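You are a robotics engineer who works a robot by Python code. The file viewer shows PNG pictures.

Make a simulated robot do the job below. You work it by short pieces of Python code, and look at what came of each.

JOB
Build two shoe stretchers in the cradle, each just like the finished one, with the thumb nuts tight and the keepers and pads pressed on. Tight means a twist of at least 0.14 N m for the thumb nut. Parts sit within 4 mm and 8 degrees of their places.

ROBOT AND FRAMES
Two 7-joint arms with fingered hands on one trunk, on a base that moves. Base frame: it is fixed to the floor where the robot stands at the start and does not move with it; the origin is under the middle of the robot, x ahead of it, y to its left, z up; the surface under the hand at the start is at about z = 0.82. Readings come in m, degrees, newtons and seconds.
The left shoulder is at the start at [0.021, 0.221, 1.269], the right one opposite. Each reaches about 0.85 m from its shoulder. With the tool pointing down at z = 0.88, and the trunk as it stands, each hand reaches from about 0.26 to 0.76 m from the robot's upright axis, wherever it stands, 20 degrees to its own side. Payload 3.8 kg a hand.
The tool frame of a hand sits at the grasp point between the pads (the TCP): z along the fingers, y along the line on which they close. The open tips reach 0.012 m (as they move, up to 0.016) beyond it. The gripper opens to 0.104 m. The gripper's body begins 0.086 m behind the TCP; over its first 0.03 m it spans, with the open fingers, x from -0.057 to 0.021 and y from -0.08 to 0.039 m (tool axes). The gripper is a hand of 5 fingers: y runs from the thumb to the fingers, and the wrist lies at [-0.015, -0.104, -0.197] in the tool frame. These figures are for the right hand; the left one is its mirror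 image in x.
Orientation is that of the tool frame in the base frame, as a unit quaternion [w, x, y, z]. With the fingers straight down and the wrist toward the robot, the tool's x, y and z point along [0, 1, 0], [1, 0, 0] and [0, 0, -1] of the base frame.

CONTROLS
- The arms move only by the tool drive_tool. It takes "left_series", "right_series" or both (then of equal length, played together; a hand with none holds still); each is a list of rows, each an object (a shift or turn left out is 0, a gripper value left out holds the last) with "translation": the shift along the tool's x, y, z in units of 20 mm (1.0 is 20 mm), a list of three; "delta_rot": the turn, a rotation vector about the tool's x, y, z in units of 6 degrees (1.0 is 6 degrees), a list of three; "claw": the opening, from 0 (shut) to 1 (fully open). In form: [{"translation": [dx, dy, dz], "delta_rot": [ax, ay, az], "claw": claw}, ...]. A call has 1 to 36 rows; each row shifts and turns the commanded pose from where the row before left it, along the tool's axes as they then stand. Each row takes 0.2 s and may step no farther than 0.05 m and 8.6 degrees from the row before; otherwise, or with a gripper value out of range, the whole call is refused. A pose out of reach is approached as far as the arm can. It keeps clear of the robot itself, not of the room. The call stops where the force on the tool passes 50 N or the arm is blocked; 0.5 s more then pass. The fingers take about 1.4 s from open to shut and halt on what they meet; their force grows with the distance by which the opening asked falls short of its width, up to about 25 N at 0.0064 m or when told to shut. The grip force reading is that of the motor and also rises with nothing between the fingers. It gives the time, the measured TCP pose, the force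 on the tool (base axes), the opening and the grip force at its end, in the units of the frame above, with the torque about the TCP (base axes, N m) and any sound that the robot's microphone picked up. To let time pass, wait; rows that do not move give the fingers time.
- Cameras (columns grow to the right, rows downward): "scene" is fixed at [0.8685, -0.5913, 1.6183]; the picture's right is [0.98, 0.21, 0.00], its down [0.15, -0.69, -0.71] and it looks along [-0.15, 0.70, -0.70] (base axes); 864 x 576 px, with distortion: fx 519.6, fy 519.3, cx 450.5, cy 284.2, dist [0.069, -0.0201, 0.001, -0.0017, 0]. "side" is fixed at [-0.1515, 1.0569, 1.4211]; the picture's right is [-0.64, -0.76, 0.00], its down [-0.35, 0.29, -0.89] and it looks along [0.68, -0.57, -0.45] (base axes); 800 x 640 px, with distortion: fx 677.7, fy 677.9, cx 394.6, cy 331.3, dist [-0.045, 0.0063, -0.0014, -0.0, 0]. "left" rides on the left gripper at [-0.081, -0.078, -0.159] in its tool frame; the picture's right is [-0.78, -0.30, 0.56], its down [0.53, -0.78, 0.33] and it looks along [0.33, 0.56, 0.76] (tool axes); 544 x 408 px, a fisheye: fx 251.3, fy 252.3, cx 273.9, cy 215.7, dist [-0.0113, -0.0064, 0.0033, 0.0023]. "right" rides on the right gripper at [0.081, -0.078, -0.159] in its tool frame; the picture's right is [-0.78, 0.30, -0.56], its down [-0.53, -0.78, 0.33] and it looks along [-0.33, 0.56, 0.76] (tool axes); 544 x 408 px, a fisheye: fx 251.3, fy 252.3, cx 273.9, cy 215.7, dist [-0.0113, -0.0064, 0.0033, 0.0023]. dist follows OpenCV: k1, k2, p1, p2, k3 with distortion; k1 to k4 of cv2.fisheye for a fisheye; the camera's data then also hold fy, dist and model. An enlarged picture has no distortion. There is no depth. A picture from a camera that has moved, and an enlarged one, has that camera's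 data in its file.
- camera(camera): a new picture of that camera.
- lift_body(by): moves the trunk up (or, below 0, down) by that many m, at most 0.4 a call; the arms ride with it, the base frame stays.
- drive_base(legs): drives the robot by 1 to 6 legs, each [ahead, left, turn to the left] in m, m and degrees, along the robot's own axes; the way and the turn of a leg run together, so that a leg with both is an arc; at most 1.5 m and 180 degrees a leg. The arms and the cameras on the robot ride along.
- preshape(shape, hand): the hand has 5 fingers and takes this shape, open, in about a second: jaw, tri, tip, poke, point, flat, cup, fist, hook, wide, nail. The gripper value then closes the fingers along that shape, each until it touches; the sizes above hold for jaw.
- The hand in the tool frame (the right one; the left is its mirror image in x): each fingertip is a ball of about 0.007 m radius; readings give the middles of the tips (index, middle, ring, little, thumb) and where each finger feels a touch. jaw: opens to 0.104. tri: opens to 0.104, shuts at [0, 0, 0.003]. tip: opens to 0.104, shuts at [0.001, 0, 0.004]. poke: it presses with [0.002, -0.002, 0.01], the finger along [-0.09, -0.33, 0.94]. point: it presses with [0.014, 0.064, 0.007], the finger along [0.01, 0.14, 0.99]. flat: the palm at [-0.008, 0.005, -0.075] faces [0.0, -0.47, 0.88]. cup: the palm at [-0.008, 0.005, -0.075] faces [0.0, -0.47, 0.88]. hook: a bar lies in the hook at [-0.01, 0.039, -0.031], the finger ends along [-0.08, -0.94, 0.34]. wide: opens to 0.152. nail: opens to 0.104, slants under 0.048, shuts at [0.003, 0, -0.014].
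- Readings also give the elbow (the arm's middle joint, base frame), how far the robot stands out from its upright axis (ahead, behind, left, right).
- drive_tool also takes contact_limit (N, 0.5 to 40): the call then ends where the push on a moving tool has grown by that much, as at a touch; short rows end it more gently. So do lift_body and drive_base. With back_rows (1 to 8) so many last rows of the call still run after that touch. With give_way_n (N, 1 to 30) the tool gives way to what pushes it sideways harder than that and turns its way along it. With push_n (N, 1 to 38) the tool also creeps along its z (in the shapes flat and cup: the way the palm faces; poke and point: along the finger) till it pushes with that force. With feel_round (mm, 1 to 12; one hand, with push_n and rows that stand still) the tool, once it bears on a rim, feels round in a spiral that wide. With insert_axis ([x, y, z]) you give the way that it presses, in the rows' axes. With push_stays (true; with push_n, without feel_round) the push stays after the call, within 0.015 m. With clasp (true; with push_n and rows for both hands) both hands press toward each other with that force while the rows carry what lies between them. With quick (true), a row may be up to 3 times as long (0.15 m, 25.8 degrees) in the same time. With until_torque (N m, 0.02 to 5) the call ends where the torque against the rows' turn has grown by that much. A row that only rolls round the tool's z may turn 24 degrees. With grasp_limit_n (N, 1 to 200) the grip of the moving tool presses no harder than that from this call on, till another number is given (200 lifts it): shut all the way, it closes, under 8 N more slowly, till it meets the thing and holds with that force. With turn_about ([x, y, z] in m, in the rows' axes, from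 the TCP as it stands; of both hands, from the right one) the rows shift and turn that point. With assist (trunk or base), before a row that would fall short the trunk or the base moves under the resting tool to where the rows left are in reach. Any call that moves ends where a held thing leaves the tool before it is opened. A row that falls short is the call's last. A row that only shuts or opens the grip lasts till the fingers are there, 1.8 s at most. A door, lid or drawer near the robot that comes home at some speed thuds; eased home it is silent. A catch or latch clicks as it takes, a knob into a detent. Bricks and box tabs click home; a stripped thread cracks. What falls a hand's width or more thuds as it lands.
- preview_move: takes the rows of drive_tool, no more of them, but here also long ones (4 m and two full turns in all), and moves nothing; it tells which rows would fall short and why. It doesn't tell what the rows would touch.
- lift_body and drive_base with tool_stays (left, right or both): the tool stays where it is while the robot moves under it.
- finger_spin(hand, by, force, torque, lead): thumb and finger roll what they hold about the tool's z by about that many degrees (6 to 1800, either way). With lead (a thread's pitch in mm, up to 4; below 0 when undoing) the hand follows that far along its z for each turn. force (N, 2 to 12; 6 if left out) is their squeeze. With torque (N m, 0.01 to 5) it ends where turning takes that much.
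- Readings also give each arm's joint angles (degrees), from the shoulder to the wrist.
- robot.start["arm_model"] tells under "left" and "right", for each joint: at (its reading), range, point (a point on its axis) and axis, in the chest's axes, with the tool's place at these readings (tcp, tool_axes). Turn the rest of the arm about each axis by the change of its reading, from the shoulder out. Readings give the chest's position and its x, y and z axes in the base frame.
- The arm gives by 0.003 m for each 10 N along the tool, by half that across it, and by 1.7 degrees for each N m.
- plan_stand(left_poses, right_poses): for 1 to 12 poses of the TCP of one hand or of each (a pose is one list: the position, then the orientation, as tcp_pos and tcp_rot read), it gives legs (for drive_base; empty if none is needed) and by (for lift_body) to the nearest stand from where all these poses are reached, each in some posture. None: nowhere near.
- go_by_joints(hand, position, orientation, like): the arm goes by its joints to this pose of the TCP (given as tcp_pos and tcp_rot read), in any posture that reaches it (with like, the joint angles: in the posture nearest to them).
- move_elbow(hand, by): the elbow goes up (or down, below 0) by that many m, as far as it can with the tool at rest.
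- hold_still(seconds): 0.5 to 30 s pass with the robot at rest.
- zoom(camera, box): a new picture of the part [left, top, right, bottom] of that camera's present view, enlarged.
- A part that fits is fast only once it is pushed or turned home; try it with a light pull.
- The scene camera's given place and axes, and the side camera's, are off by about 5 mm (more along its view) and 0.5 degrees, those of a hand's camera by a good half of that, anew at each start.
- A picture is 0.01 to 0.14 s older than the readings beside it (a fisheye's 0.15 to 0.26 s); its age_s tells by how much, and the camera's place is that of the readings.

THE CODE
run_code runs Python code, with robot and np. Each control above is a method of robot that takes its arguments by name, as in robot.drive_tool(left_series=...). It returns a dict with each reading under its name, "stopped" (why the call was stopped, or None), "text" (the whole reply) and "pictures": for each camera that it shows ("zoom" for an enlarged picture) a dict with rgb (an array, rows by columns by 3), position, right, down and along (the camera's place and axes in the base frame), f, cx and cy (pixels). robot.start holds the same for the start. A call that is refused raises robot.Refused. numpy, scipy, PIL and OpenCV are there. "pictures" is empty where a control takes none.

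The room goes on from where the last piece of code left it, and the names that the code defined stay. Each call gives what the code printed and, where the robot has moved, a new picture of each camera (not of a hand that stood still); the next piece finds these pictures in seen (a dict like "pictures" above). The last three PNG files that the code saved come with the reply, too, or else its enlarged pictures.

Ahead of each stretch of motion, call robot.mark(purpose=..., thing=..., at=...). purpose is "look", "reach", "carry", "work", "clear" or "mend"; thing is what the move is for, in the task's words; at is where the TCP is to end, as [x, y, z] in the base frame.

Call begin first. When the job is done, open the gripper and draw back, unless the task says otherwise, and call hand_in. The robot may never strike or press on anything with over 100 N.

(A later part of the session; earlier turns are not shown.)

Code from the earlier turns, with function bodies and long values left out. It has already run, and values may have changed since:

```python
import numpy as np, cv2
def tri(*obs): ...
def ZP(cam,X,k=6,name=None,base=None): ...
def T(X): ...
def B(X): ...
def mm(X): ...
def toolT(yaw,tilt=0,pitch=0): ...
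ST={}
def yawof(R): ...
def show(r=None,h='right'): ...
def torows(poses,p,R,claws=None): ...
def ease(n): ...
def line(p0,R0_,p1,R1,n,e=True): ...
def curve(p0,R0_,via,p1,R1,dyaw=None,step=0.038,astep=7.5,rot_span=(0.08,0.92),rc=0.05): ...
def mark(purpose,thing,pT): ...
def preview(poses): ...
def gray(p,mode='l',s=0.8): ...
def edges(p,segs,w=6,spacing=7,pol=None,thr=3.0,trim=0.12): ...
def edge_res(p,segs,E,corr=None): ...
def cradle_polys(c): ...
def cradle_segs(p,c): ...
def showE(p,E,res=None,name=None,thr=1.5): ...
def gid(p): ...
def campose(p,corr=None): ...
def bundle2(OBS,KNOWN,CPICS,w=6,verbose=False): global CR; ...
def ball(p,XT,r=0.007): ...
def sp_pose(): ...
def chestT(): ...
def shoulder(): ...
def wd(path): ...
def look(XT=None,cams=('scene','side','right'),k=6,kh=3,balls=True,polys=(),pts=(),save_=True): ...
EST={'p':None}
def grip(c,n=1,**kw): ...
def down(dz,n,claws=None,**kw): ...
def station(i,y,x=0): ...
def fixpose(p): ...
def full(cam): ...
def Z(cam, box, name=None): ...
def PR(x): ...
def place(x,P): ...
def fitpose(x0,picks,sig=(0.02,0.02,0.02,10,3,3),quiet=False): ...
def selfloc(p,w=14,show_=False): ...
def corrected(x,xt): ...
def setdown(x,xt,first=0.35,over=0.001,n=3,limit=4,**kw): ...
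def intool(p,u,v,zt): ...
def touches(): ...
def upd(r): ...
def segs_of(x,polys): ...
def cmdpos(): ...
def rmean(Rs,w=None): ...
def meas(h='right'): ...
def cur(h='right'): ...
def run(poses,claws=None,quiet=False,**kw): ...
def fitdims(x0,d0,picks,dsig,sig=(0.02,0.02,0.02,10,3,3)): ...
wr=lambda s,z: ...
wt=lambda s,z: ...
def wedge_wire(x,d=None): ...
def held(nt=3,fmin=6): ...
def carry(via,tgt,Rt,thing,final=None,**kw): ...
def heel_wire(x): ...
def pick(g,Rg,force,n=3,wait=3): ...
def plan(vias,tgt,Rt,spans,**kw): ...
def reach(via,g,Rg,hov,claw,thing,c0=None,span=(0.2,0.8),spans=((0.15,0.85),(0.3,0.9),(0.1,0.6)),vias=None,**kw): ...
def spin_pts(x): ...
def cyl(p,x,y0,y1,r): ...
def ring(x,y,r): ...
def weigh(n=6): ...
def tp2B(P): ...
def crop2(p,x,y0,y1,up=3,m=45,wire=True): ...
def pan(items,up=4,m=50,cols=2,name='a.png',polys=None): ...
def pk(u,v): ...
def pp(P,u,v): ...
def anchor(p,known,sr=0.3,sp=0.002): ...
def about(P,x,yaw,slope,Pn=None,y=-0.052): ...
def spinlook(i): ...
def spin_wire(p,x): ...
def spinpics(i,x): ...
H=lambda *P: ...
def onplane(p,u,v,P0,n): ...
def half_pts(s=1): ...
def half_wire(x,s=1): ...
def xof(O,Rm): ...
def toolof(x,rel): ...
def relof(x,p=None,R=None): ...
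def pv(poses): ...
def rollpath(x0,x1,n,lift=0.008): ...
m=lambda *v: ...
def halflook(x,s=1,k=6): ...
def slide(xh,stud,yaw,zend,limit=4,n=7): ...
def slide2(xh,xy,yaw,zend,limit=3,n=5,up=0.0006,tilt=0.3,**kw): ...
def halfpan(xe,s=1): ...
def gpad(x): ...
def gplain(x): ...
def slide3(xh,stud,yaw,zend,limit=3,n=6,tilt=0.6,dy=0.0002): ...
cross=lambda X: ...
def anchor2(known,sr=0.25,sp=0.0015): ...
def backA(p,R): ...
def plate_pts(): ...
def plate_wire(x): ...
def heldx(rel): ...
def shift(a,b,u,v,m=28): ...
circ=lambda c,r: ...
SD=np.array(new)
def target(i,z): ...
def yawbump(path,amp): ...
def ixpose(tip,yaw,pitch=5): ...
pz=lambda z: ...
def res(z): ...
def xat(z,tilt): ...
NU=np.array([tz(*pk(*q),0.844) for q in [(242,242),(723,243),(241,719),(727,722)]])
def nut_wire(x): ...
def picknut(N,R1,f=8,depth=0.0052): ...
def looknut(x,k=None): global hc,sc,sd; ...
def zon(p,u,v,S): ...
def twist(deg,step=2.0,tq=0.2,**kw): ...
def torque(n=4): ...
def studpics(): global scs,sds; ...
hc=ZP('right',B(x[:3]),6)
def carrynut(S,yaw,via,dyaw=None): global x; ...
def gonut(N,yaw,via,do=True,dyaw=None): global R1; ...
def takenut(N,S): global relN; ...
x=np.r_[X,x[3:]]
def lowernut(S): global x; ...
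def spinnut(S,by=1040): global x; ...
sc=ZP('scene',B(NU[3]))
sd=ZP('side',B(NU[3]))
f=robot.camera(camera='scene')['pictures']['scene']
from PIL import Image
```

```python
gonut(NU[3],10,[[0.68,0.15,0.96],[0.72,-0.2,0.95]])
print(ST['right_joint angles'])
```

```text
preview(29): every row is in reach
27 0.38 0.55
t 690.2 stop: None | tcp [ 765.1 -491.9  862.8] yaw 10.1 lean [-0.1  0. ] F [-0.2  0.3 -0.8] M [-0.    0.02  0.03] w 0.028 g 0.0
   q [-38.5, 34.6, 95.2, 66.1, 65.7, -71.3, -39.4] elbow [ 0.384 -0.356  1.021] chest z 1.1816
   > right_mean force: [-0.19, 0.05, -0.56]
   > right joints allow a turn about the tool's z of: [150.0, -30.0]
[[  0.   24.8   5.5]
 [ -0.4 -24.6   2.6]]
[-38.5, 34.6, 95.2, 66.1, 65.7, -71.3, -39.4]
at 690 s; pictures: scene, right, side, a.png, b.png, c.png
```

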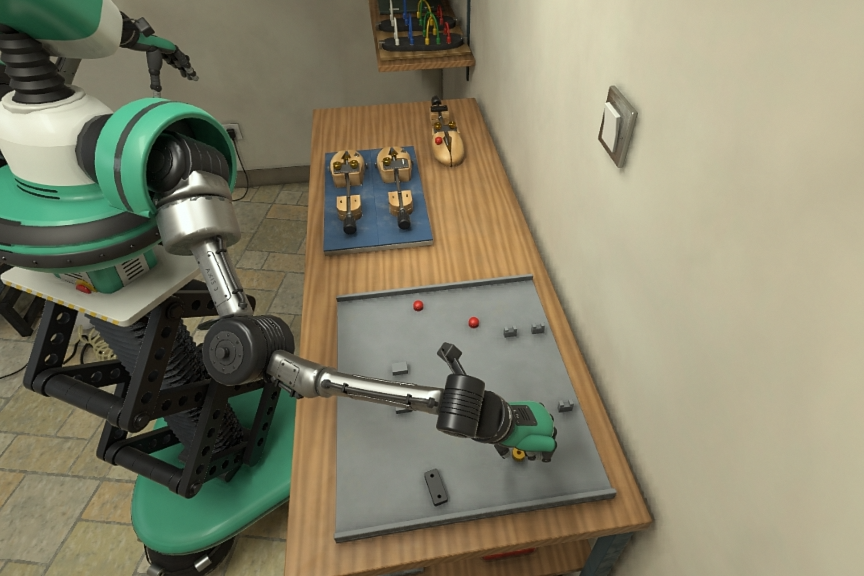

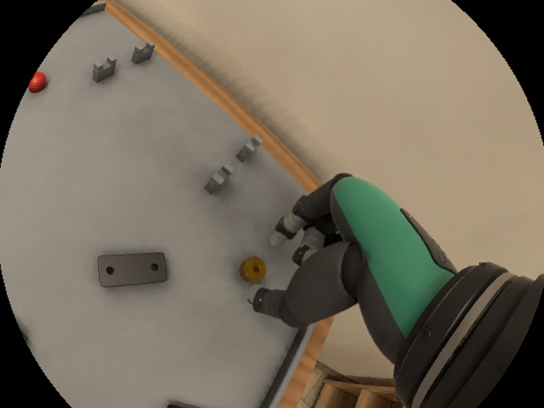

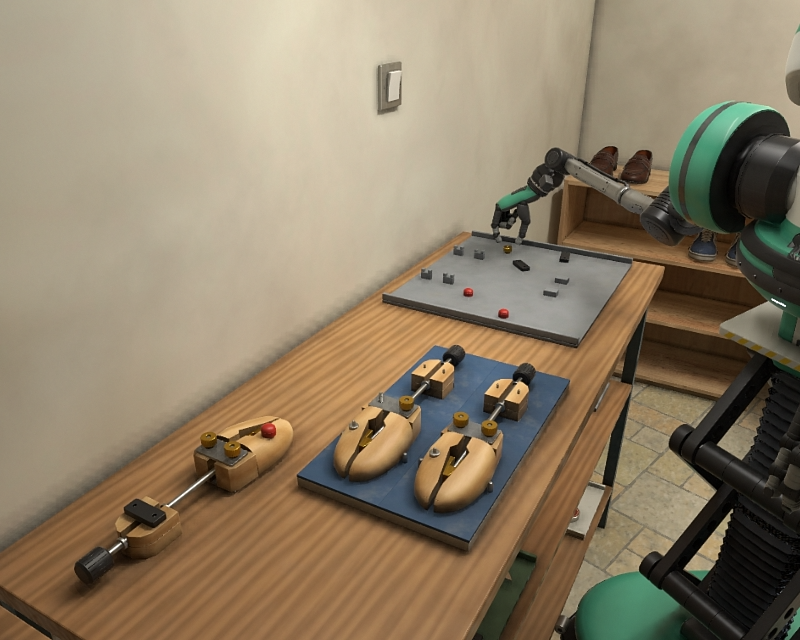

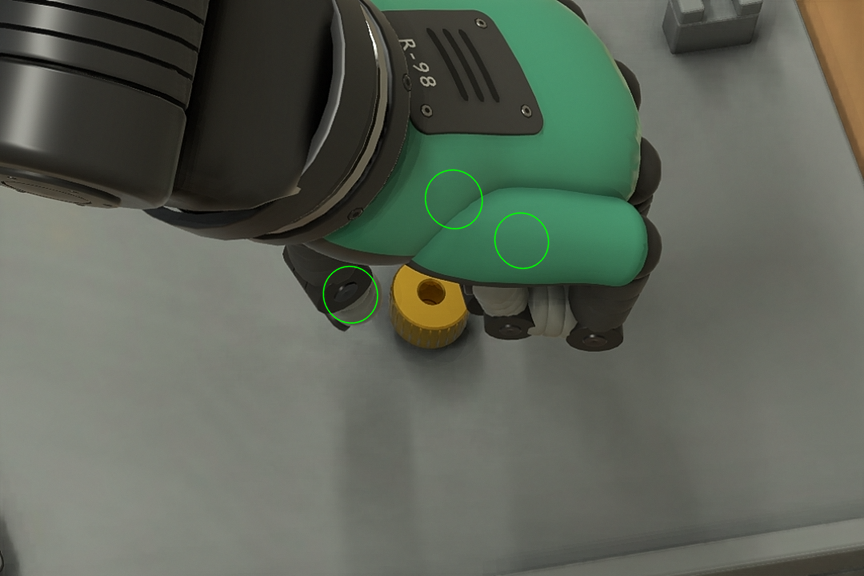

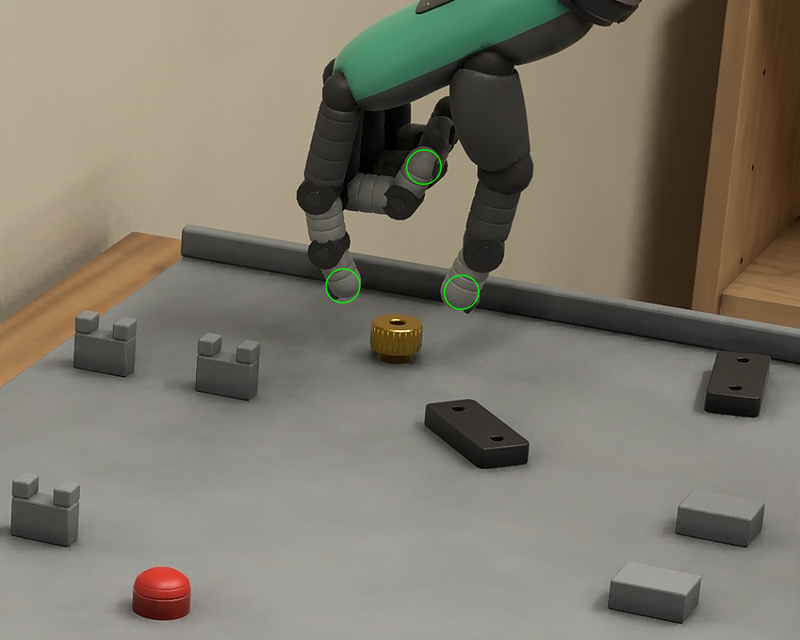

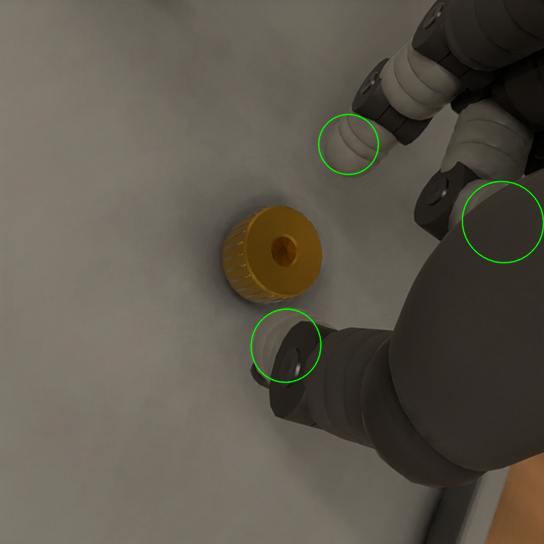

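```python
ok=takenut(NU[3],SD[3]); print(ok)
if ok: carrynut(SD[3],55,[[0.75,-0.40,0.92],[0.72,-0.1,0.95],[0.69,0.15,0.95]])
```

```text
t 691.5 stop: None | tcp [ 765.8 -491.1  841.9] yaw 10.0 lean [-0. -0.] F [0.5 0.2 0.1] M [-0.04  0.03  0.02] w 0.028 g 0.2
   q [-36.8, 34.3, 93.4, 63.9, 65.3, -69.1, -41.3] elbow [ 0.386 -0.352  1.012] chest z 1.1816
   > right joints allow a turn about the tool's z of: [150.0, -30.0]
t 693.2 stop: None | tcp [ 765.7 -491.   841.7] yaw 10.0 lean [-0.  0.] F [0.  0.3 0.2] M [-0.   -0.01  0.02] w 0.0144 g 8.1
   q [-36.8, 34.3, 93.4, 64.0, 65.3, -69.1, -41.3] elbow [ 0.386 -0.352  1.012] chest z 1.1816
   > right_mean force: [0.12, 0.09, -0.02]
   > right_touch: [[0.0016, 0.0085, 0.0042], -, -, -, [0.0, -0.0112, 0.0022]]
   > right joints allow a turn about the tool's z of: [150.0, -30.0]
[[  0.7  12.5   4.4]
 [ -0.1 -17.4   2.8]]
t 694.3 stop: None | tcp [ 765.3 -491.   865.5] yaw 10.0 lean [-0.  0.] F [ 0.2 -0.1 -0.1] M [ 0.01 -0.   -0.01] w 0.0144 g 8.4
   q [-38.7, 34.7, 95.2, 66.4, 65.2, -71.7, -38.3] elbow [ 0.381 -0.356  1.018] chest z 1.1816
   > right_touch: [[0.0011, 0.01, 0.0028], -, -, -, [0.0001, -0.0111, 0.0031]]
   > right joints allow a turn about the tool's z of: [150.0, -40.0]
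True
26 [0.54 0.52 0.5  0.48 0.47 0.44 0.42 0.4  0.39 0.37 0.35 0.34 0.34 0.33 0.33 0.34 0.35 0.36 0.37 0.39 0.4  0.42 0.44 0.45 0.46 0.47]
preview(28): every row is in reach
t 700.2 stop: None | tcp [661.5 324.5 913.5] yaw 54.9 lean [ 0.1 -0.1] F [ 0.   0.3 -0.6] M [-0.02 -0.02  0.01] w 0.0131 g 7.7
   q [47.4, 44.1, -31.7, 92.8, 38.7, -75.4, 28.4] elbow [ 0.554 -0.082  1.024] chest z 1.1783
   > right_mean force: [0.08, 0.01, -0.59]
   > right_touch: [[0.0008, 0.0086, 0.0043], -, -, -, [-0.0005, -0.0111, 0.003]]
   > right joints allow a turn about the tool's z of: [80.0, -100.0]
at 700 s; pictures: scene, right, side, a.png, b.png
```

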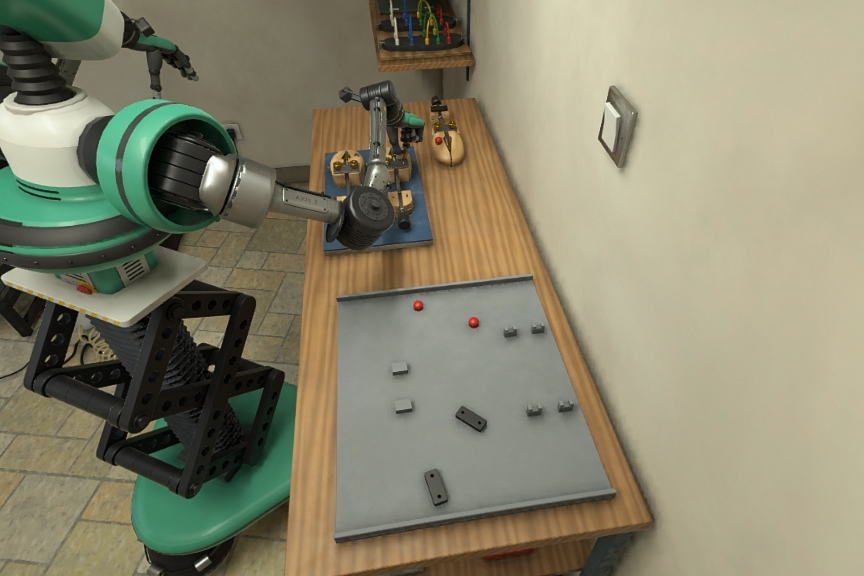

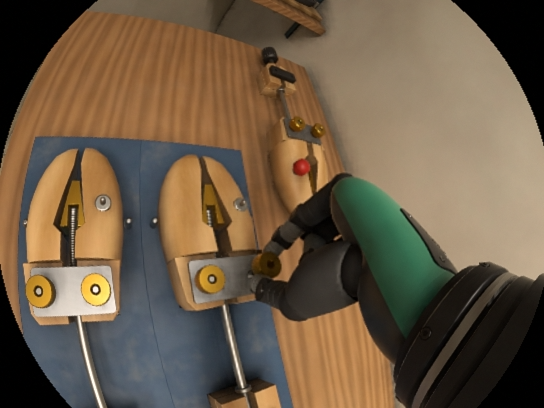

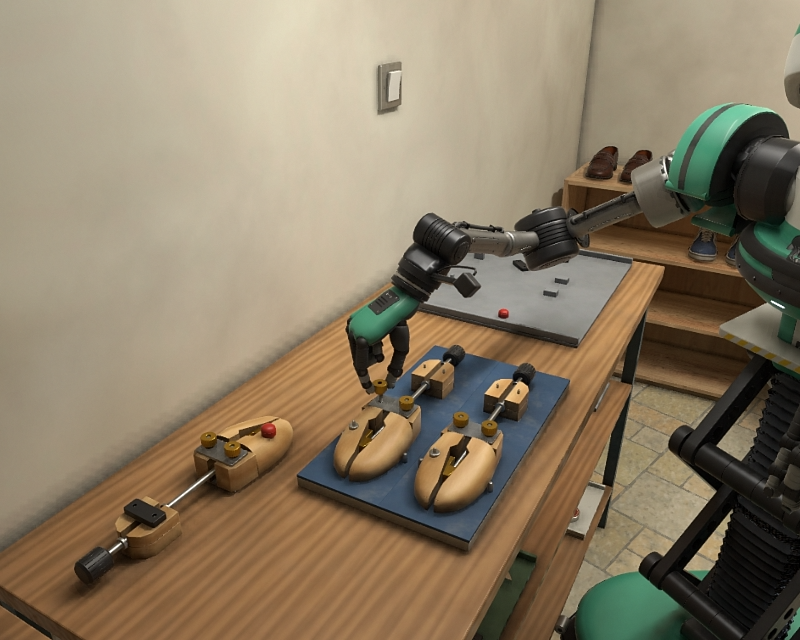

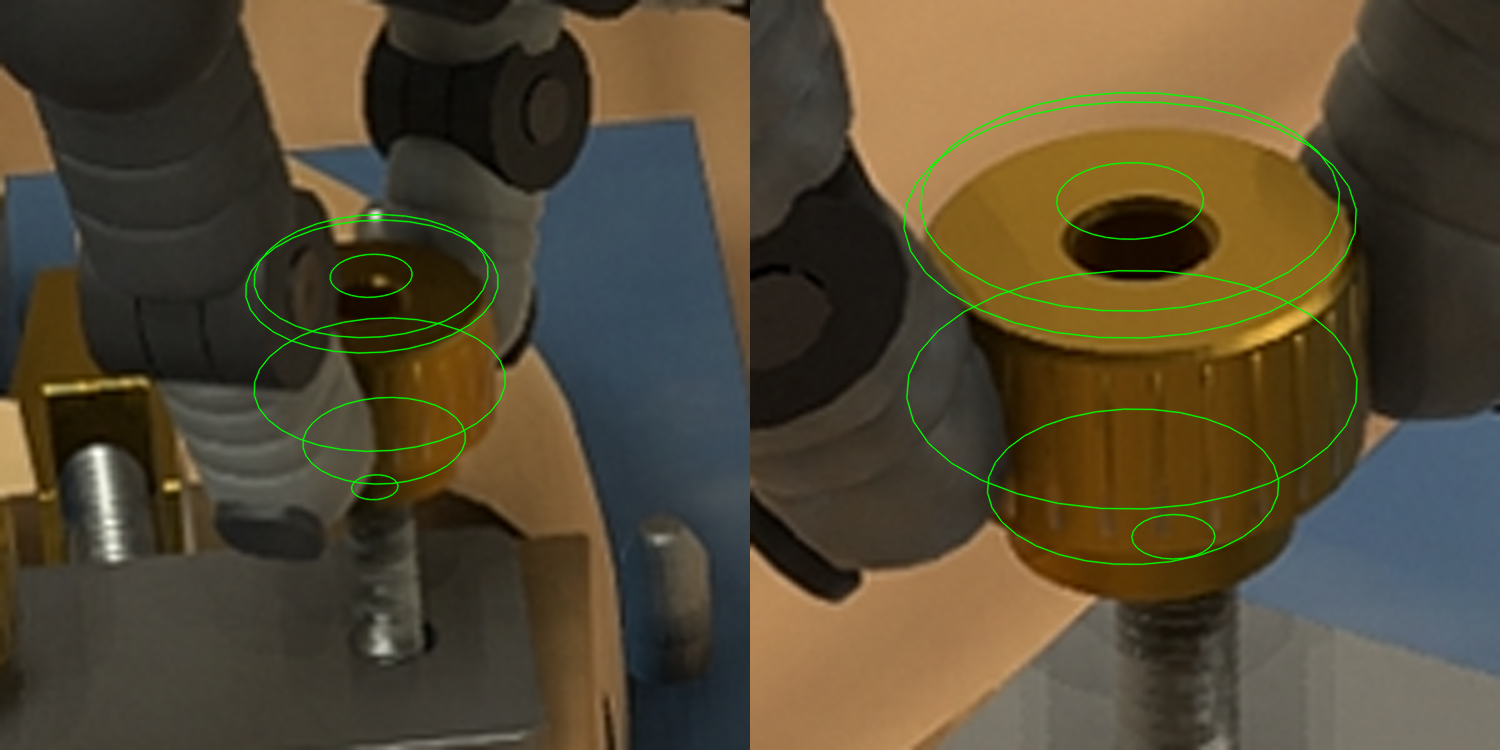

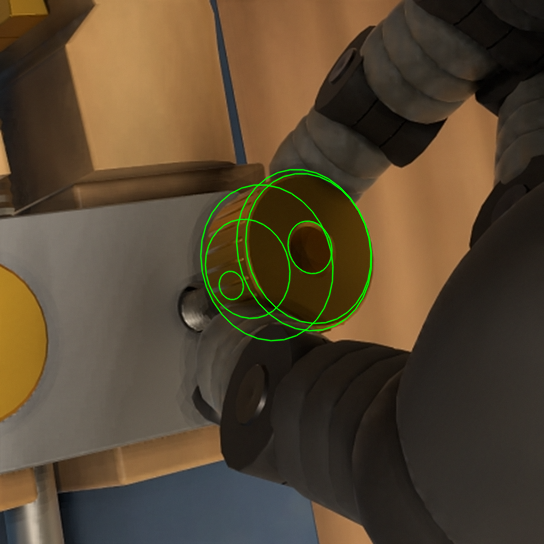

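```python
h=tri(pk(368,298),pk(1140,238)); print(h)
print(mm(x[:3]))
pan([(sc,SD[3]),(sd,SD[3])],up=7,m=50,cols=2,name='c.png',polys=[circ(SD[3]-[0,0,z],0.003) for z in (0,0.004,0.008,0.0148)])
```

```text
(array([0.5001, 0.5396, 0.9145]), [0.03, 0.03])
[660.9 324.1 916.5]
at 700 s; pictures: c.png
```

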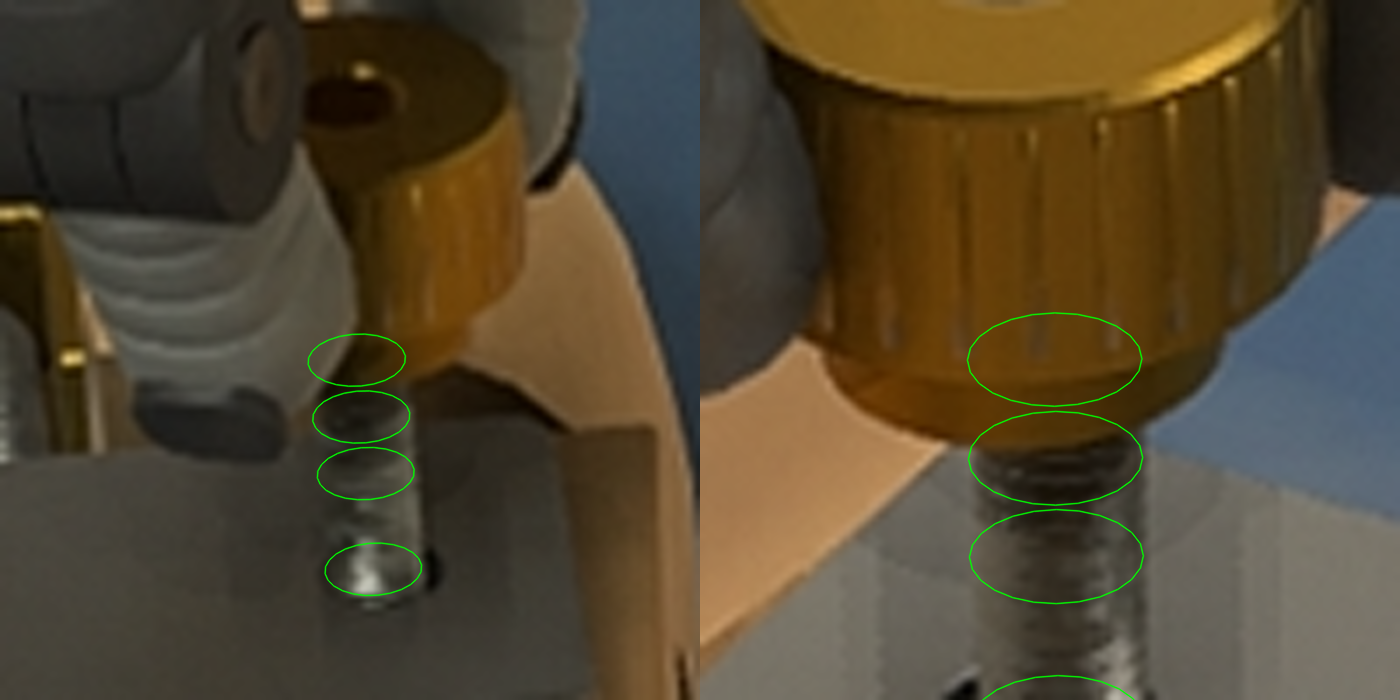

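```python
SD[3]=[0.6600,0.3217,0.8971]
x=np.r_[T(h[0]),0,0,0]; relN=relof(x); print(mm(x[:3]))
r=lowernut(SD[3])
```

```text
[660.5 324.  914.5]
t 702.0 stop: None | tcp [660.9 321.8 899.9] yaw 54.9 lean [ 0.1 -0.1] F [ 0.9  2.1 -0.1] M [ 0.03 -0.04  0.01] w 0.0134 g 8.5
   q [45.6, 44.5, -31.7, 93.1, 38.1, -73.8, 28.8] elbow [ 0.552 -0.087  1.02 ] chest z 1.1783
   > right_touch: [[0.0005, 0.0095, 0.004], -, -, -, [0.0004, -0.0113, 0.0026]]
   > right joints allow a turn about the tool's z of: [80.0, -100.0]
[659.9 321.3 900.8]
at 702 s; pictures: scene, right, side, a.png, b.png
```

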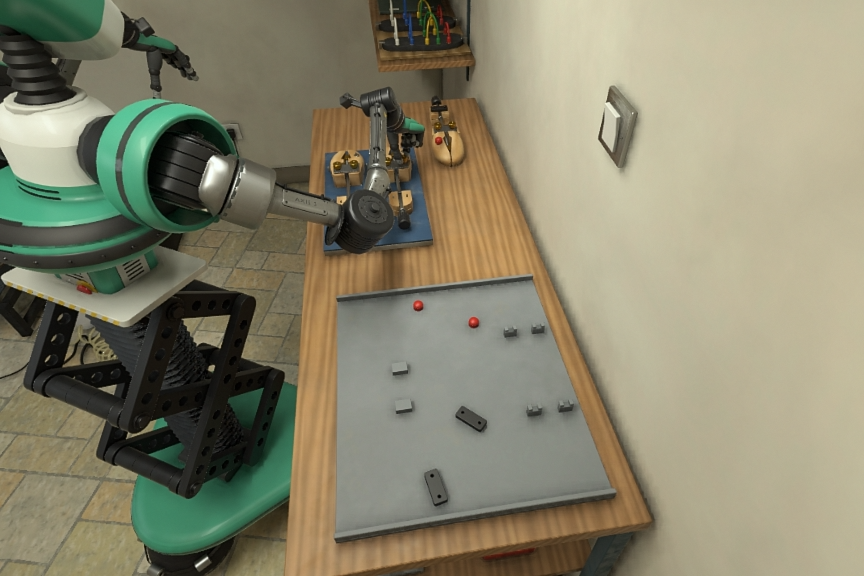

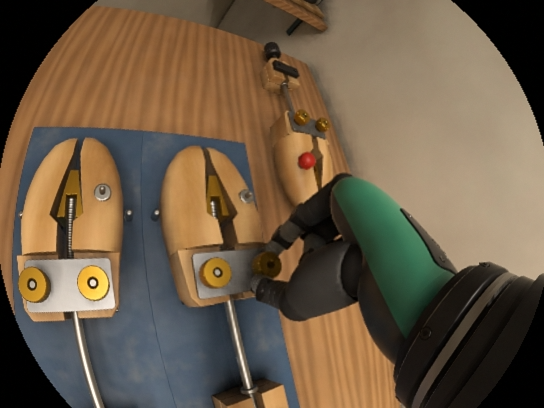

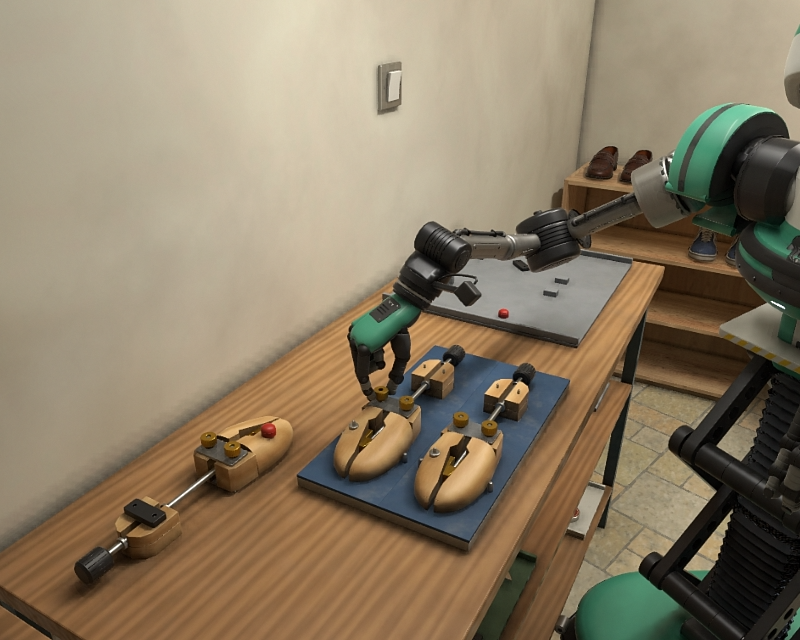

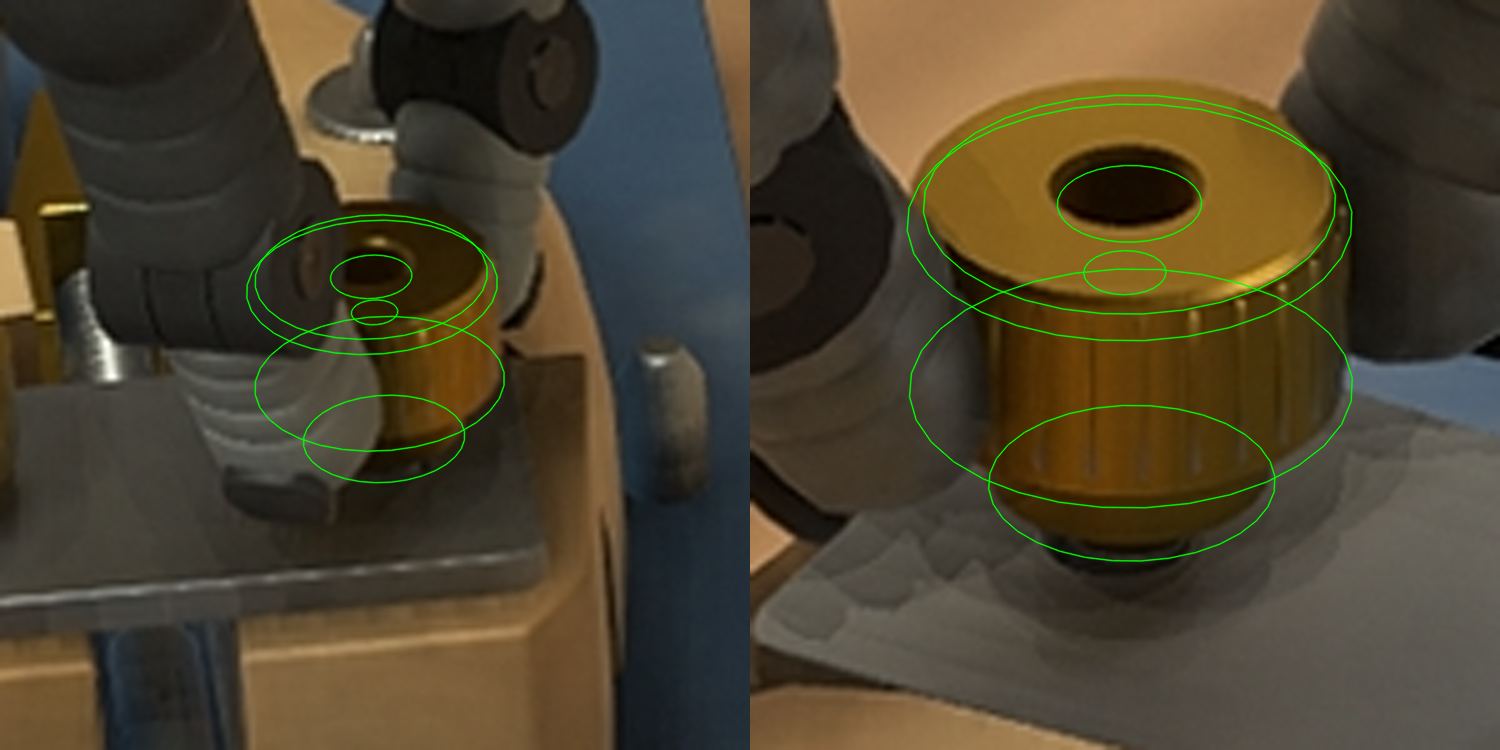

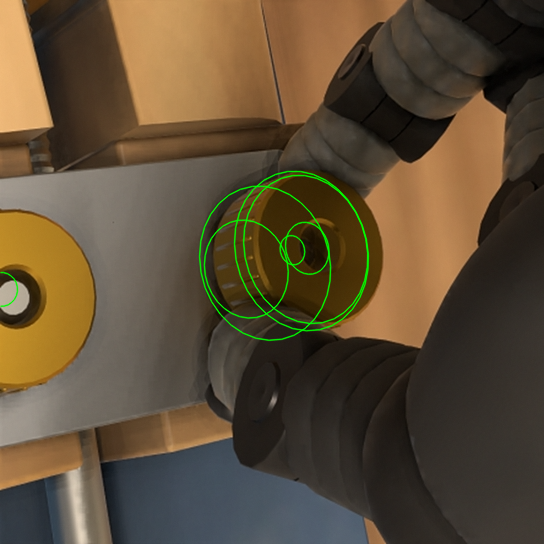

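```python
spinnut(SD[3]); print(ST['text'] if 'text' in ST else '')
```

```text
t 747.8 stop: None | tcp [660.9 321.8 897.2] yaw 54.8 lean [ 0.1 -0.1] F [-0.5  0.2  0.8] M [ 0.04 -0.01  0.05] w 0.019 g 0.0
   q [45.4, 44.5, -31.7, 93.0, 38.1, -73.6, 28.8] elbow [ 0.552 -0.087  1.02 ] chest z 1.1783
   > fingers rolled: 1040.0
   > strokes: 23
[[  3.4  17.1   4.7]
 [ -3.8 -19.4   2.9]]
clock: 747.8
left_tcp_pos: [-0.036, 0.4816, 1.0556]
left_tcp_rot: [-0.001, 0.093, 0.996, -0.001]
left_force: [0.6, -0.4, 0.0]
left_moment: [0.02, -0.02, -0.03]
left_gripper_width: 0.1035
left_grasp_force: 0.1
left_shape: jaw
left_fingertips: [[-0.0065, 0.0586, 0.0034], [0.0115, 0.0587, 0.0041], [0.0285, 0.0601, 0.0], [0.0426, 0.0576, -0.0191], [0.0, -0.0591, 0.0018]]
left_joint angles: [42.9, 41.8, -12.2, 130.5, 44.2, -111.8, 36.4]
left_elbow: [-0.2645, 0.2647, 1.0101]
right_tcp_pos: [0.5012, 0.5377, 0.8972]
right_tcp_rot: [0.001, 0.123, 0.992, -0.001]
right_force: [-0.5, 0.0, 0.8]
right_moment: [0.04, 0.0, 0.05]
right_gripper_width: 0.019
right_grasp_force: 0.0
right_shape: tip
right_fingertips: [[0.0034, 0.0171, 0.0047], [-0.008, -0.0033, -0.0516], [-0.0251, -0.0059, -0.0589], [-0.0355, -0.0068, -0.0651], [-0.0038, -0.0194, 0.0029]]
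right_joint angles: [45.4, 44.5, -31.7, 93.0, 38.1, -73.6, 28.8]
right_elbow: [0.5466, 0.1167, 1.02]
trunk travel left (down, up): [-0.252, 0.204]
robot x, y, heading: [0.1026, -0.0043, 79.5]
stands out: [0.647, 0.357, 0.489, 0.493]
chest position: [0.1038, -0.0005, 1.1783]
chest axes: [[0.1835, 0.9766, -0.1123], [-0.9828, 0.1847, 0.0], [0.0207, 0.1104, 0.9937]]
fingers rolled: 1040.0
strokes: 23
at 748 s; pictures: scene, right, side, a.png, b.png, c.png
```

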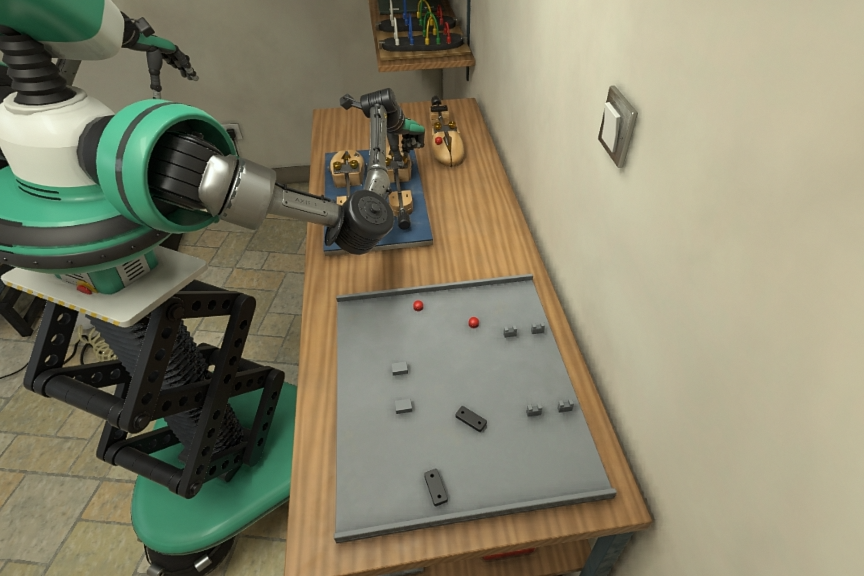

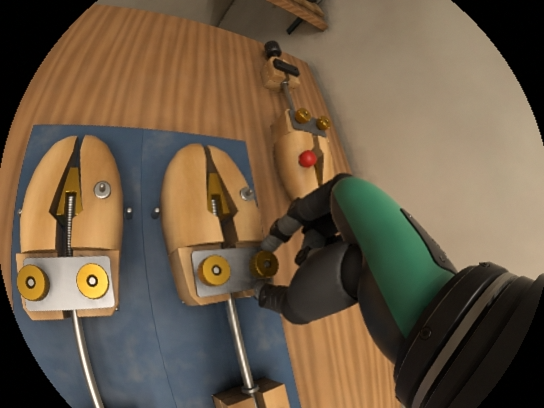

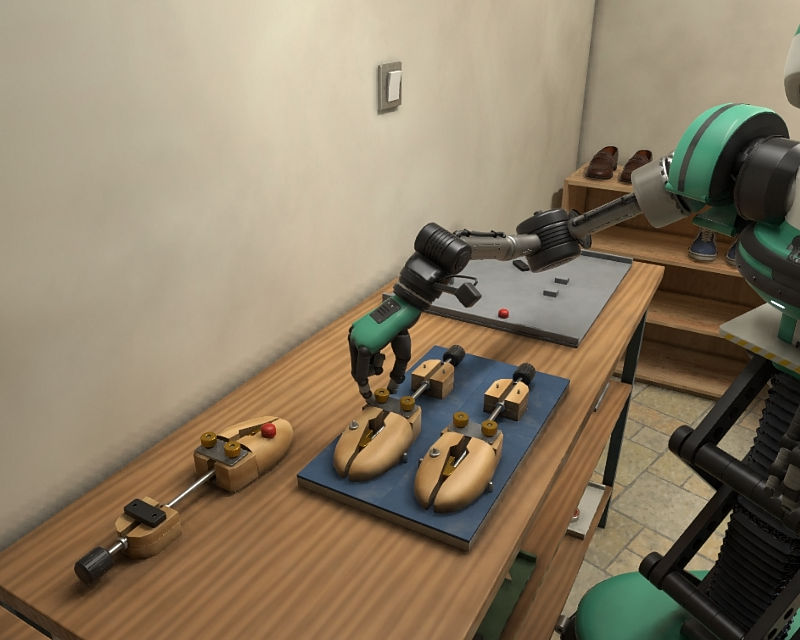

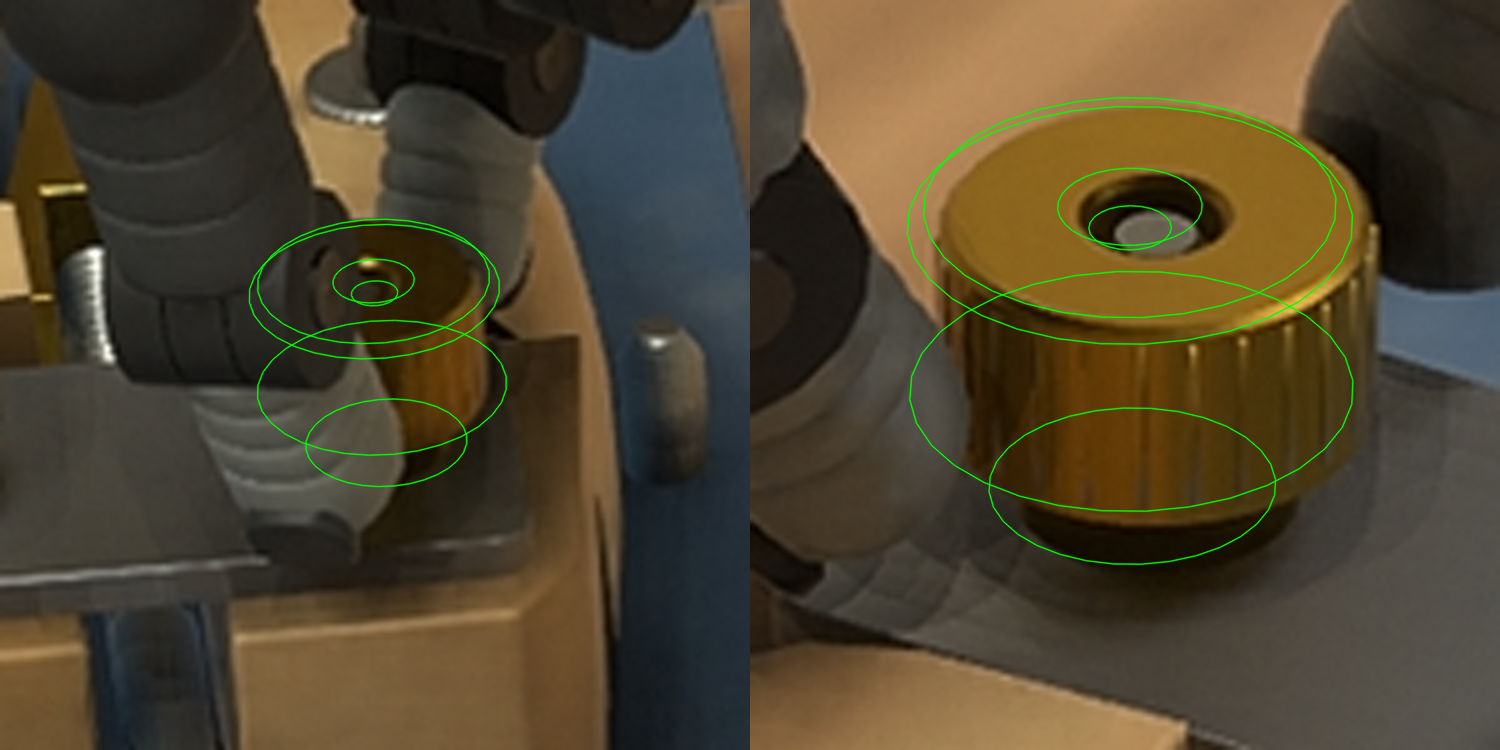

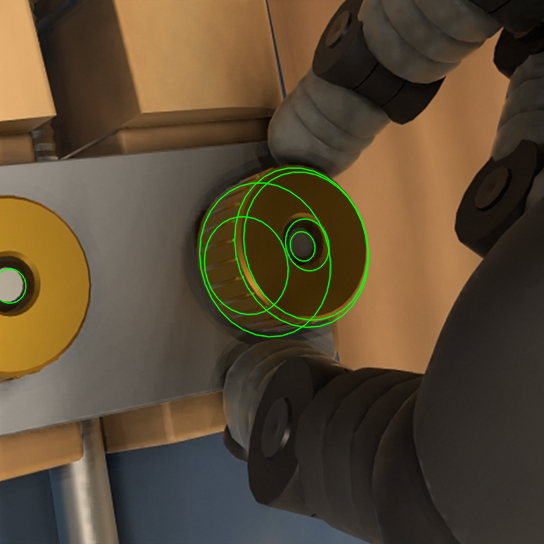

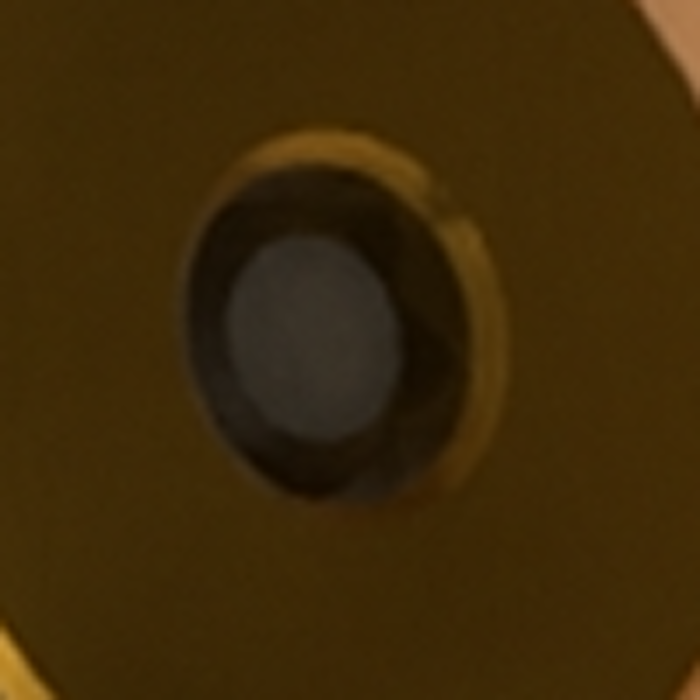

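```python
for i in range(4):
    r=robot.camera(camera='side'); print([k for k in r.keys()], r.get('right_moment'), r.get('clock'))
NT=SD.copy(); NT[:,2]=0.8981
scs=ZP('scene',B(NT.mean(0))); sds=[ZP('side',B(NT[:2].mean(0))),ZP('side',B(NT[2:].mean(0)))]
pan([(scs,s) for s in NT]+[(sds[i//2],s) for i,s in enumerate(NT)],up=5,m=42,cols=4,name='c.png',polys=[circ(s,0.0035) for s in NT]+[circ(s,0.0097) for s in NT])
```

```text
['stopped', 'text', 'taken', 'pictures'] None None
['stopped', 'text', 'taken', 'pictures'] None None
['stopped', 'text', 'taken', 'pictures'] None None
['stopped', 'text', 'taken', 'pictures'] None None
at 748 s; pictures: c.png
```

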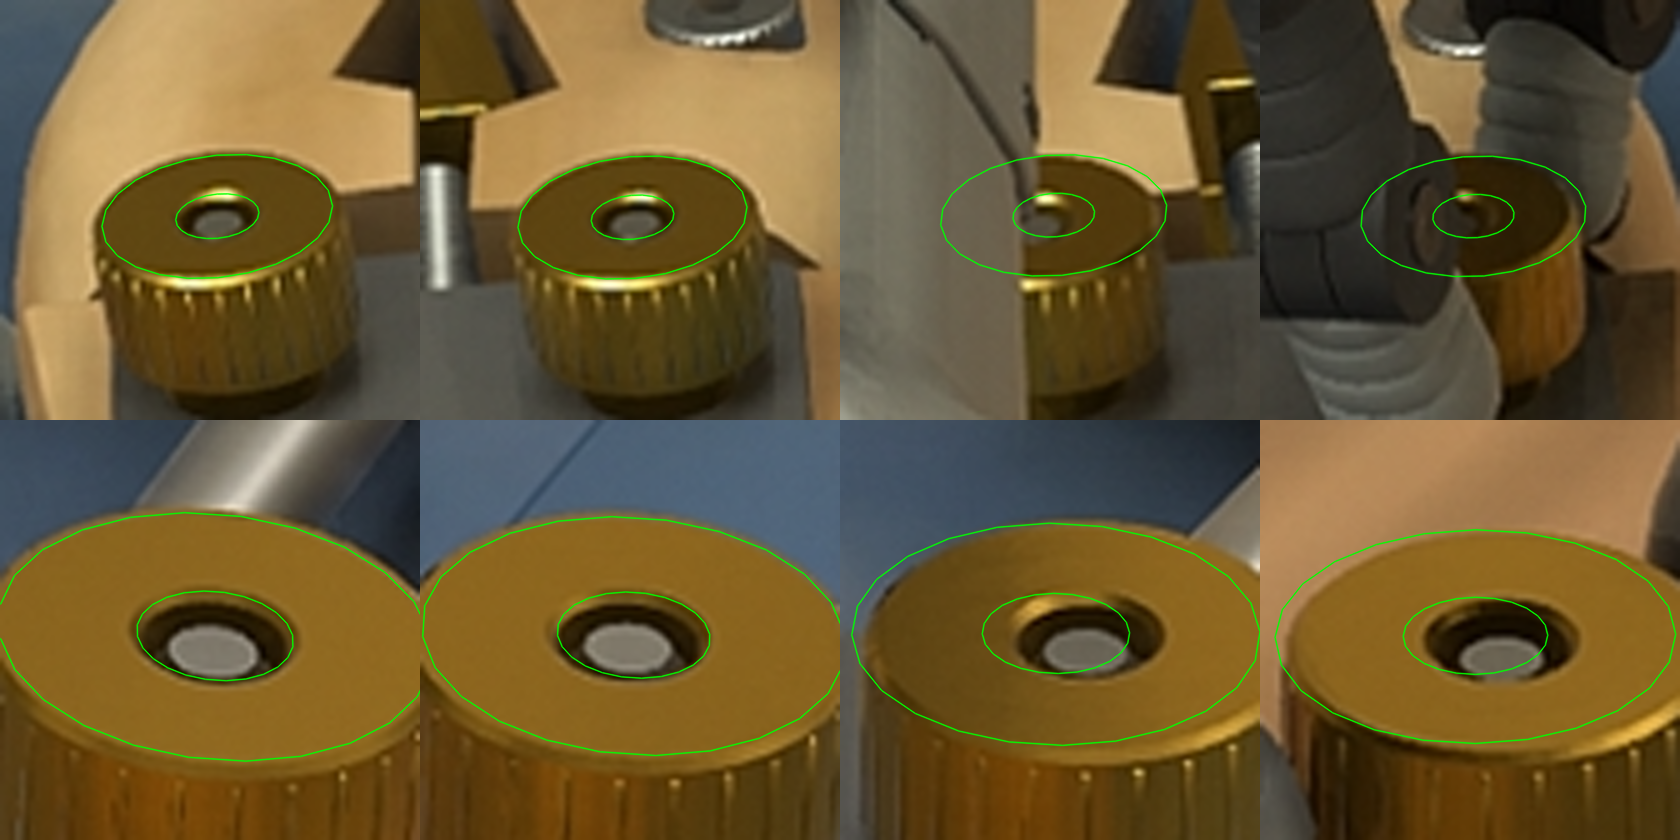

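```python
for i,(a,b) in {2:((1043,213),(1088,636)),3:((1462,213),(1499,637))}.items():
    h=tri(pk(*a),pk(*b)); print(mm(T(h[0])),h[1]); NT[i,:2]=T(h[0])[:2]
p,R=cur(); R1=toolT(130)
ph=np.r_[NT[3,:2],0.911]
p_up=p+[0,0,0.028]
test=[(p_up,R)]+line(p_up,R,np.r_[ph[:2],0.918],R1,11,e=False)+[(ph,R1),(ph-[0,0,0.014],R1)]+[(ph-[0,0,0.014],toolT(y)) for y in range(122,30,-8)]
print(pv(test))
```

```text
[616.7 322.1 898.3] [0.38, 0.38]
[658.9 321.6 898.4] [0.19, 0.19]
preview(27): every row is in reach
True
at 748 s; pictures: scene, side
```

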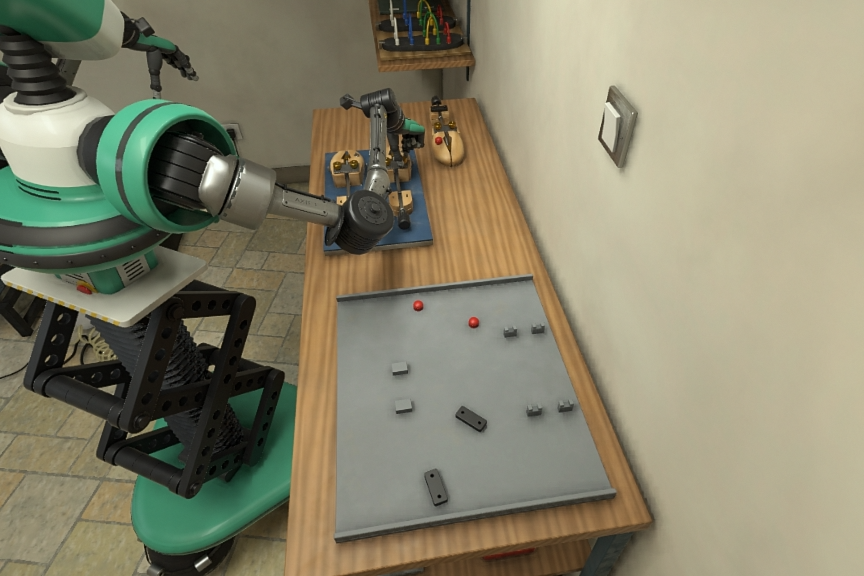

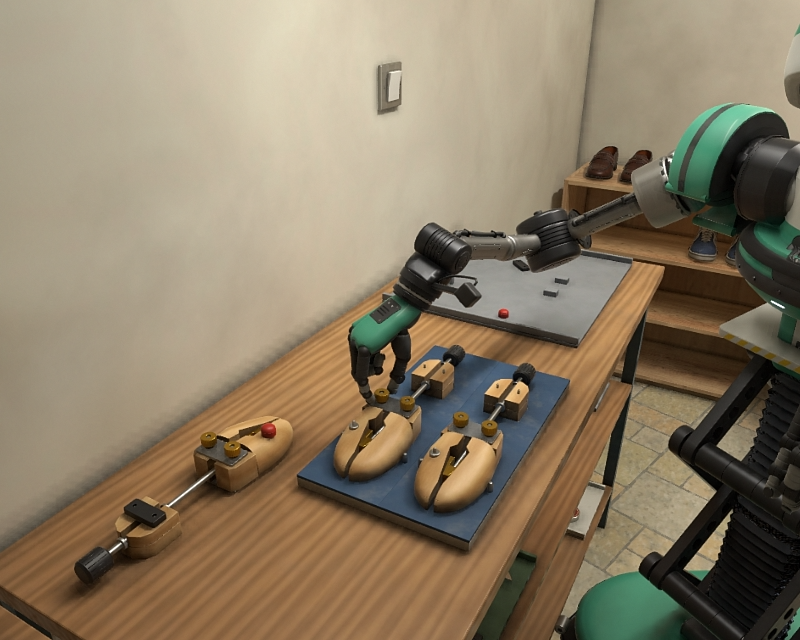

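```python
p,R=cur(); R1=toolT(128)
mark('reach','thumb nut',np.r_[NT[3,:2],0.8975])
Ra=toolT(70)
r=run([(p+[0,0,0.008],R),(p+[0,0,0.02],toolT(62)),(p+[0,0,0.028],Ra)],[0.26,0.3,0.35])
r=upd(robot.preshape(shape='tri',hand='right'))
p,R=cur()
ph=np.r_[NT[3,:2]+[0.001,-0.001],0.912]
path=line(p,R,np.r_[ph[:2],0.917],R1,8,e=False)+[(ph,R1)]*3
r=run(path,[0.8,0.6,0.45]+[0.30]*(len(path)-3))
print(np.round(np.array(ST['right_fingertips'])*1000,1))
o=look(NT[3],cams=('scene','side','right'),kh=4)
```

```text
t 748.9 stop: None | tcp [660.8 321.2 925.5] yaw 70.0 lean [-0.  0.] F [-0.3  0.2  0.4] M [-0.02 -0.02  0.01] w 0.035 g 0.0
   q [47.9, 46.6, -29.5, 91.1, 51.4, -71.9, 10.1] elbow [ 0.561 -0.091  1.034] chest z 1.1783
   > right joints allow a turn about the tool's z of: [90.0, -80.0]
t 752.1 stop: None | tcp [660.6 320.2 912. ] yaw 128.0 lean [-0. -0.] F [1.  0.6 0.4] M [0.   0.   0.05] w 0.0309 g 0.1
   q [61.8, 37.3, -31.2, 58.6, 81.5, -86.9, -64.8] elbow [ 0.558 -0.026  1.056] chest z 1.1783
   > right_mean force: [-0.52, -0.12, -0.31]
   > right joints allow a turn about the tool's z of: [150.0, -30.0]
[[  9.3  22.3   4. ]
 [ -9.   22.9   4.7]
 [-25.1  -7.4 -54.8]
 [-36.2  -8.  -61.1]
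 [  0.2 -23.2   2.8]]
at 752 s; pictures: scene, right, side, a.png, b.png, c.png
```

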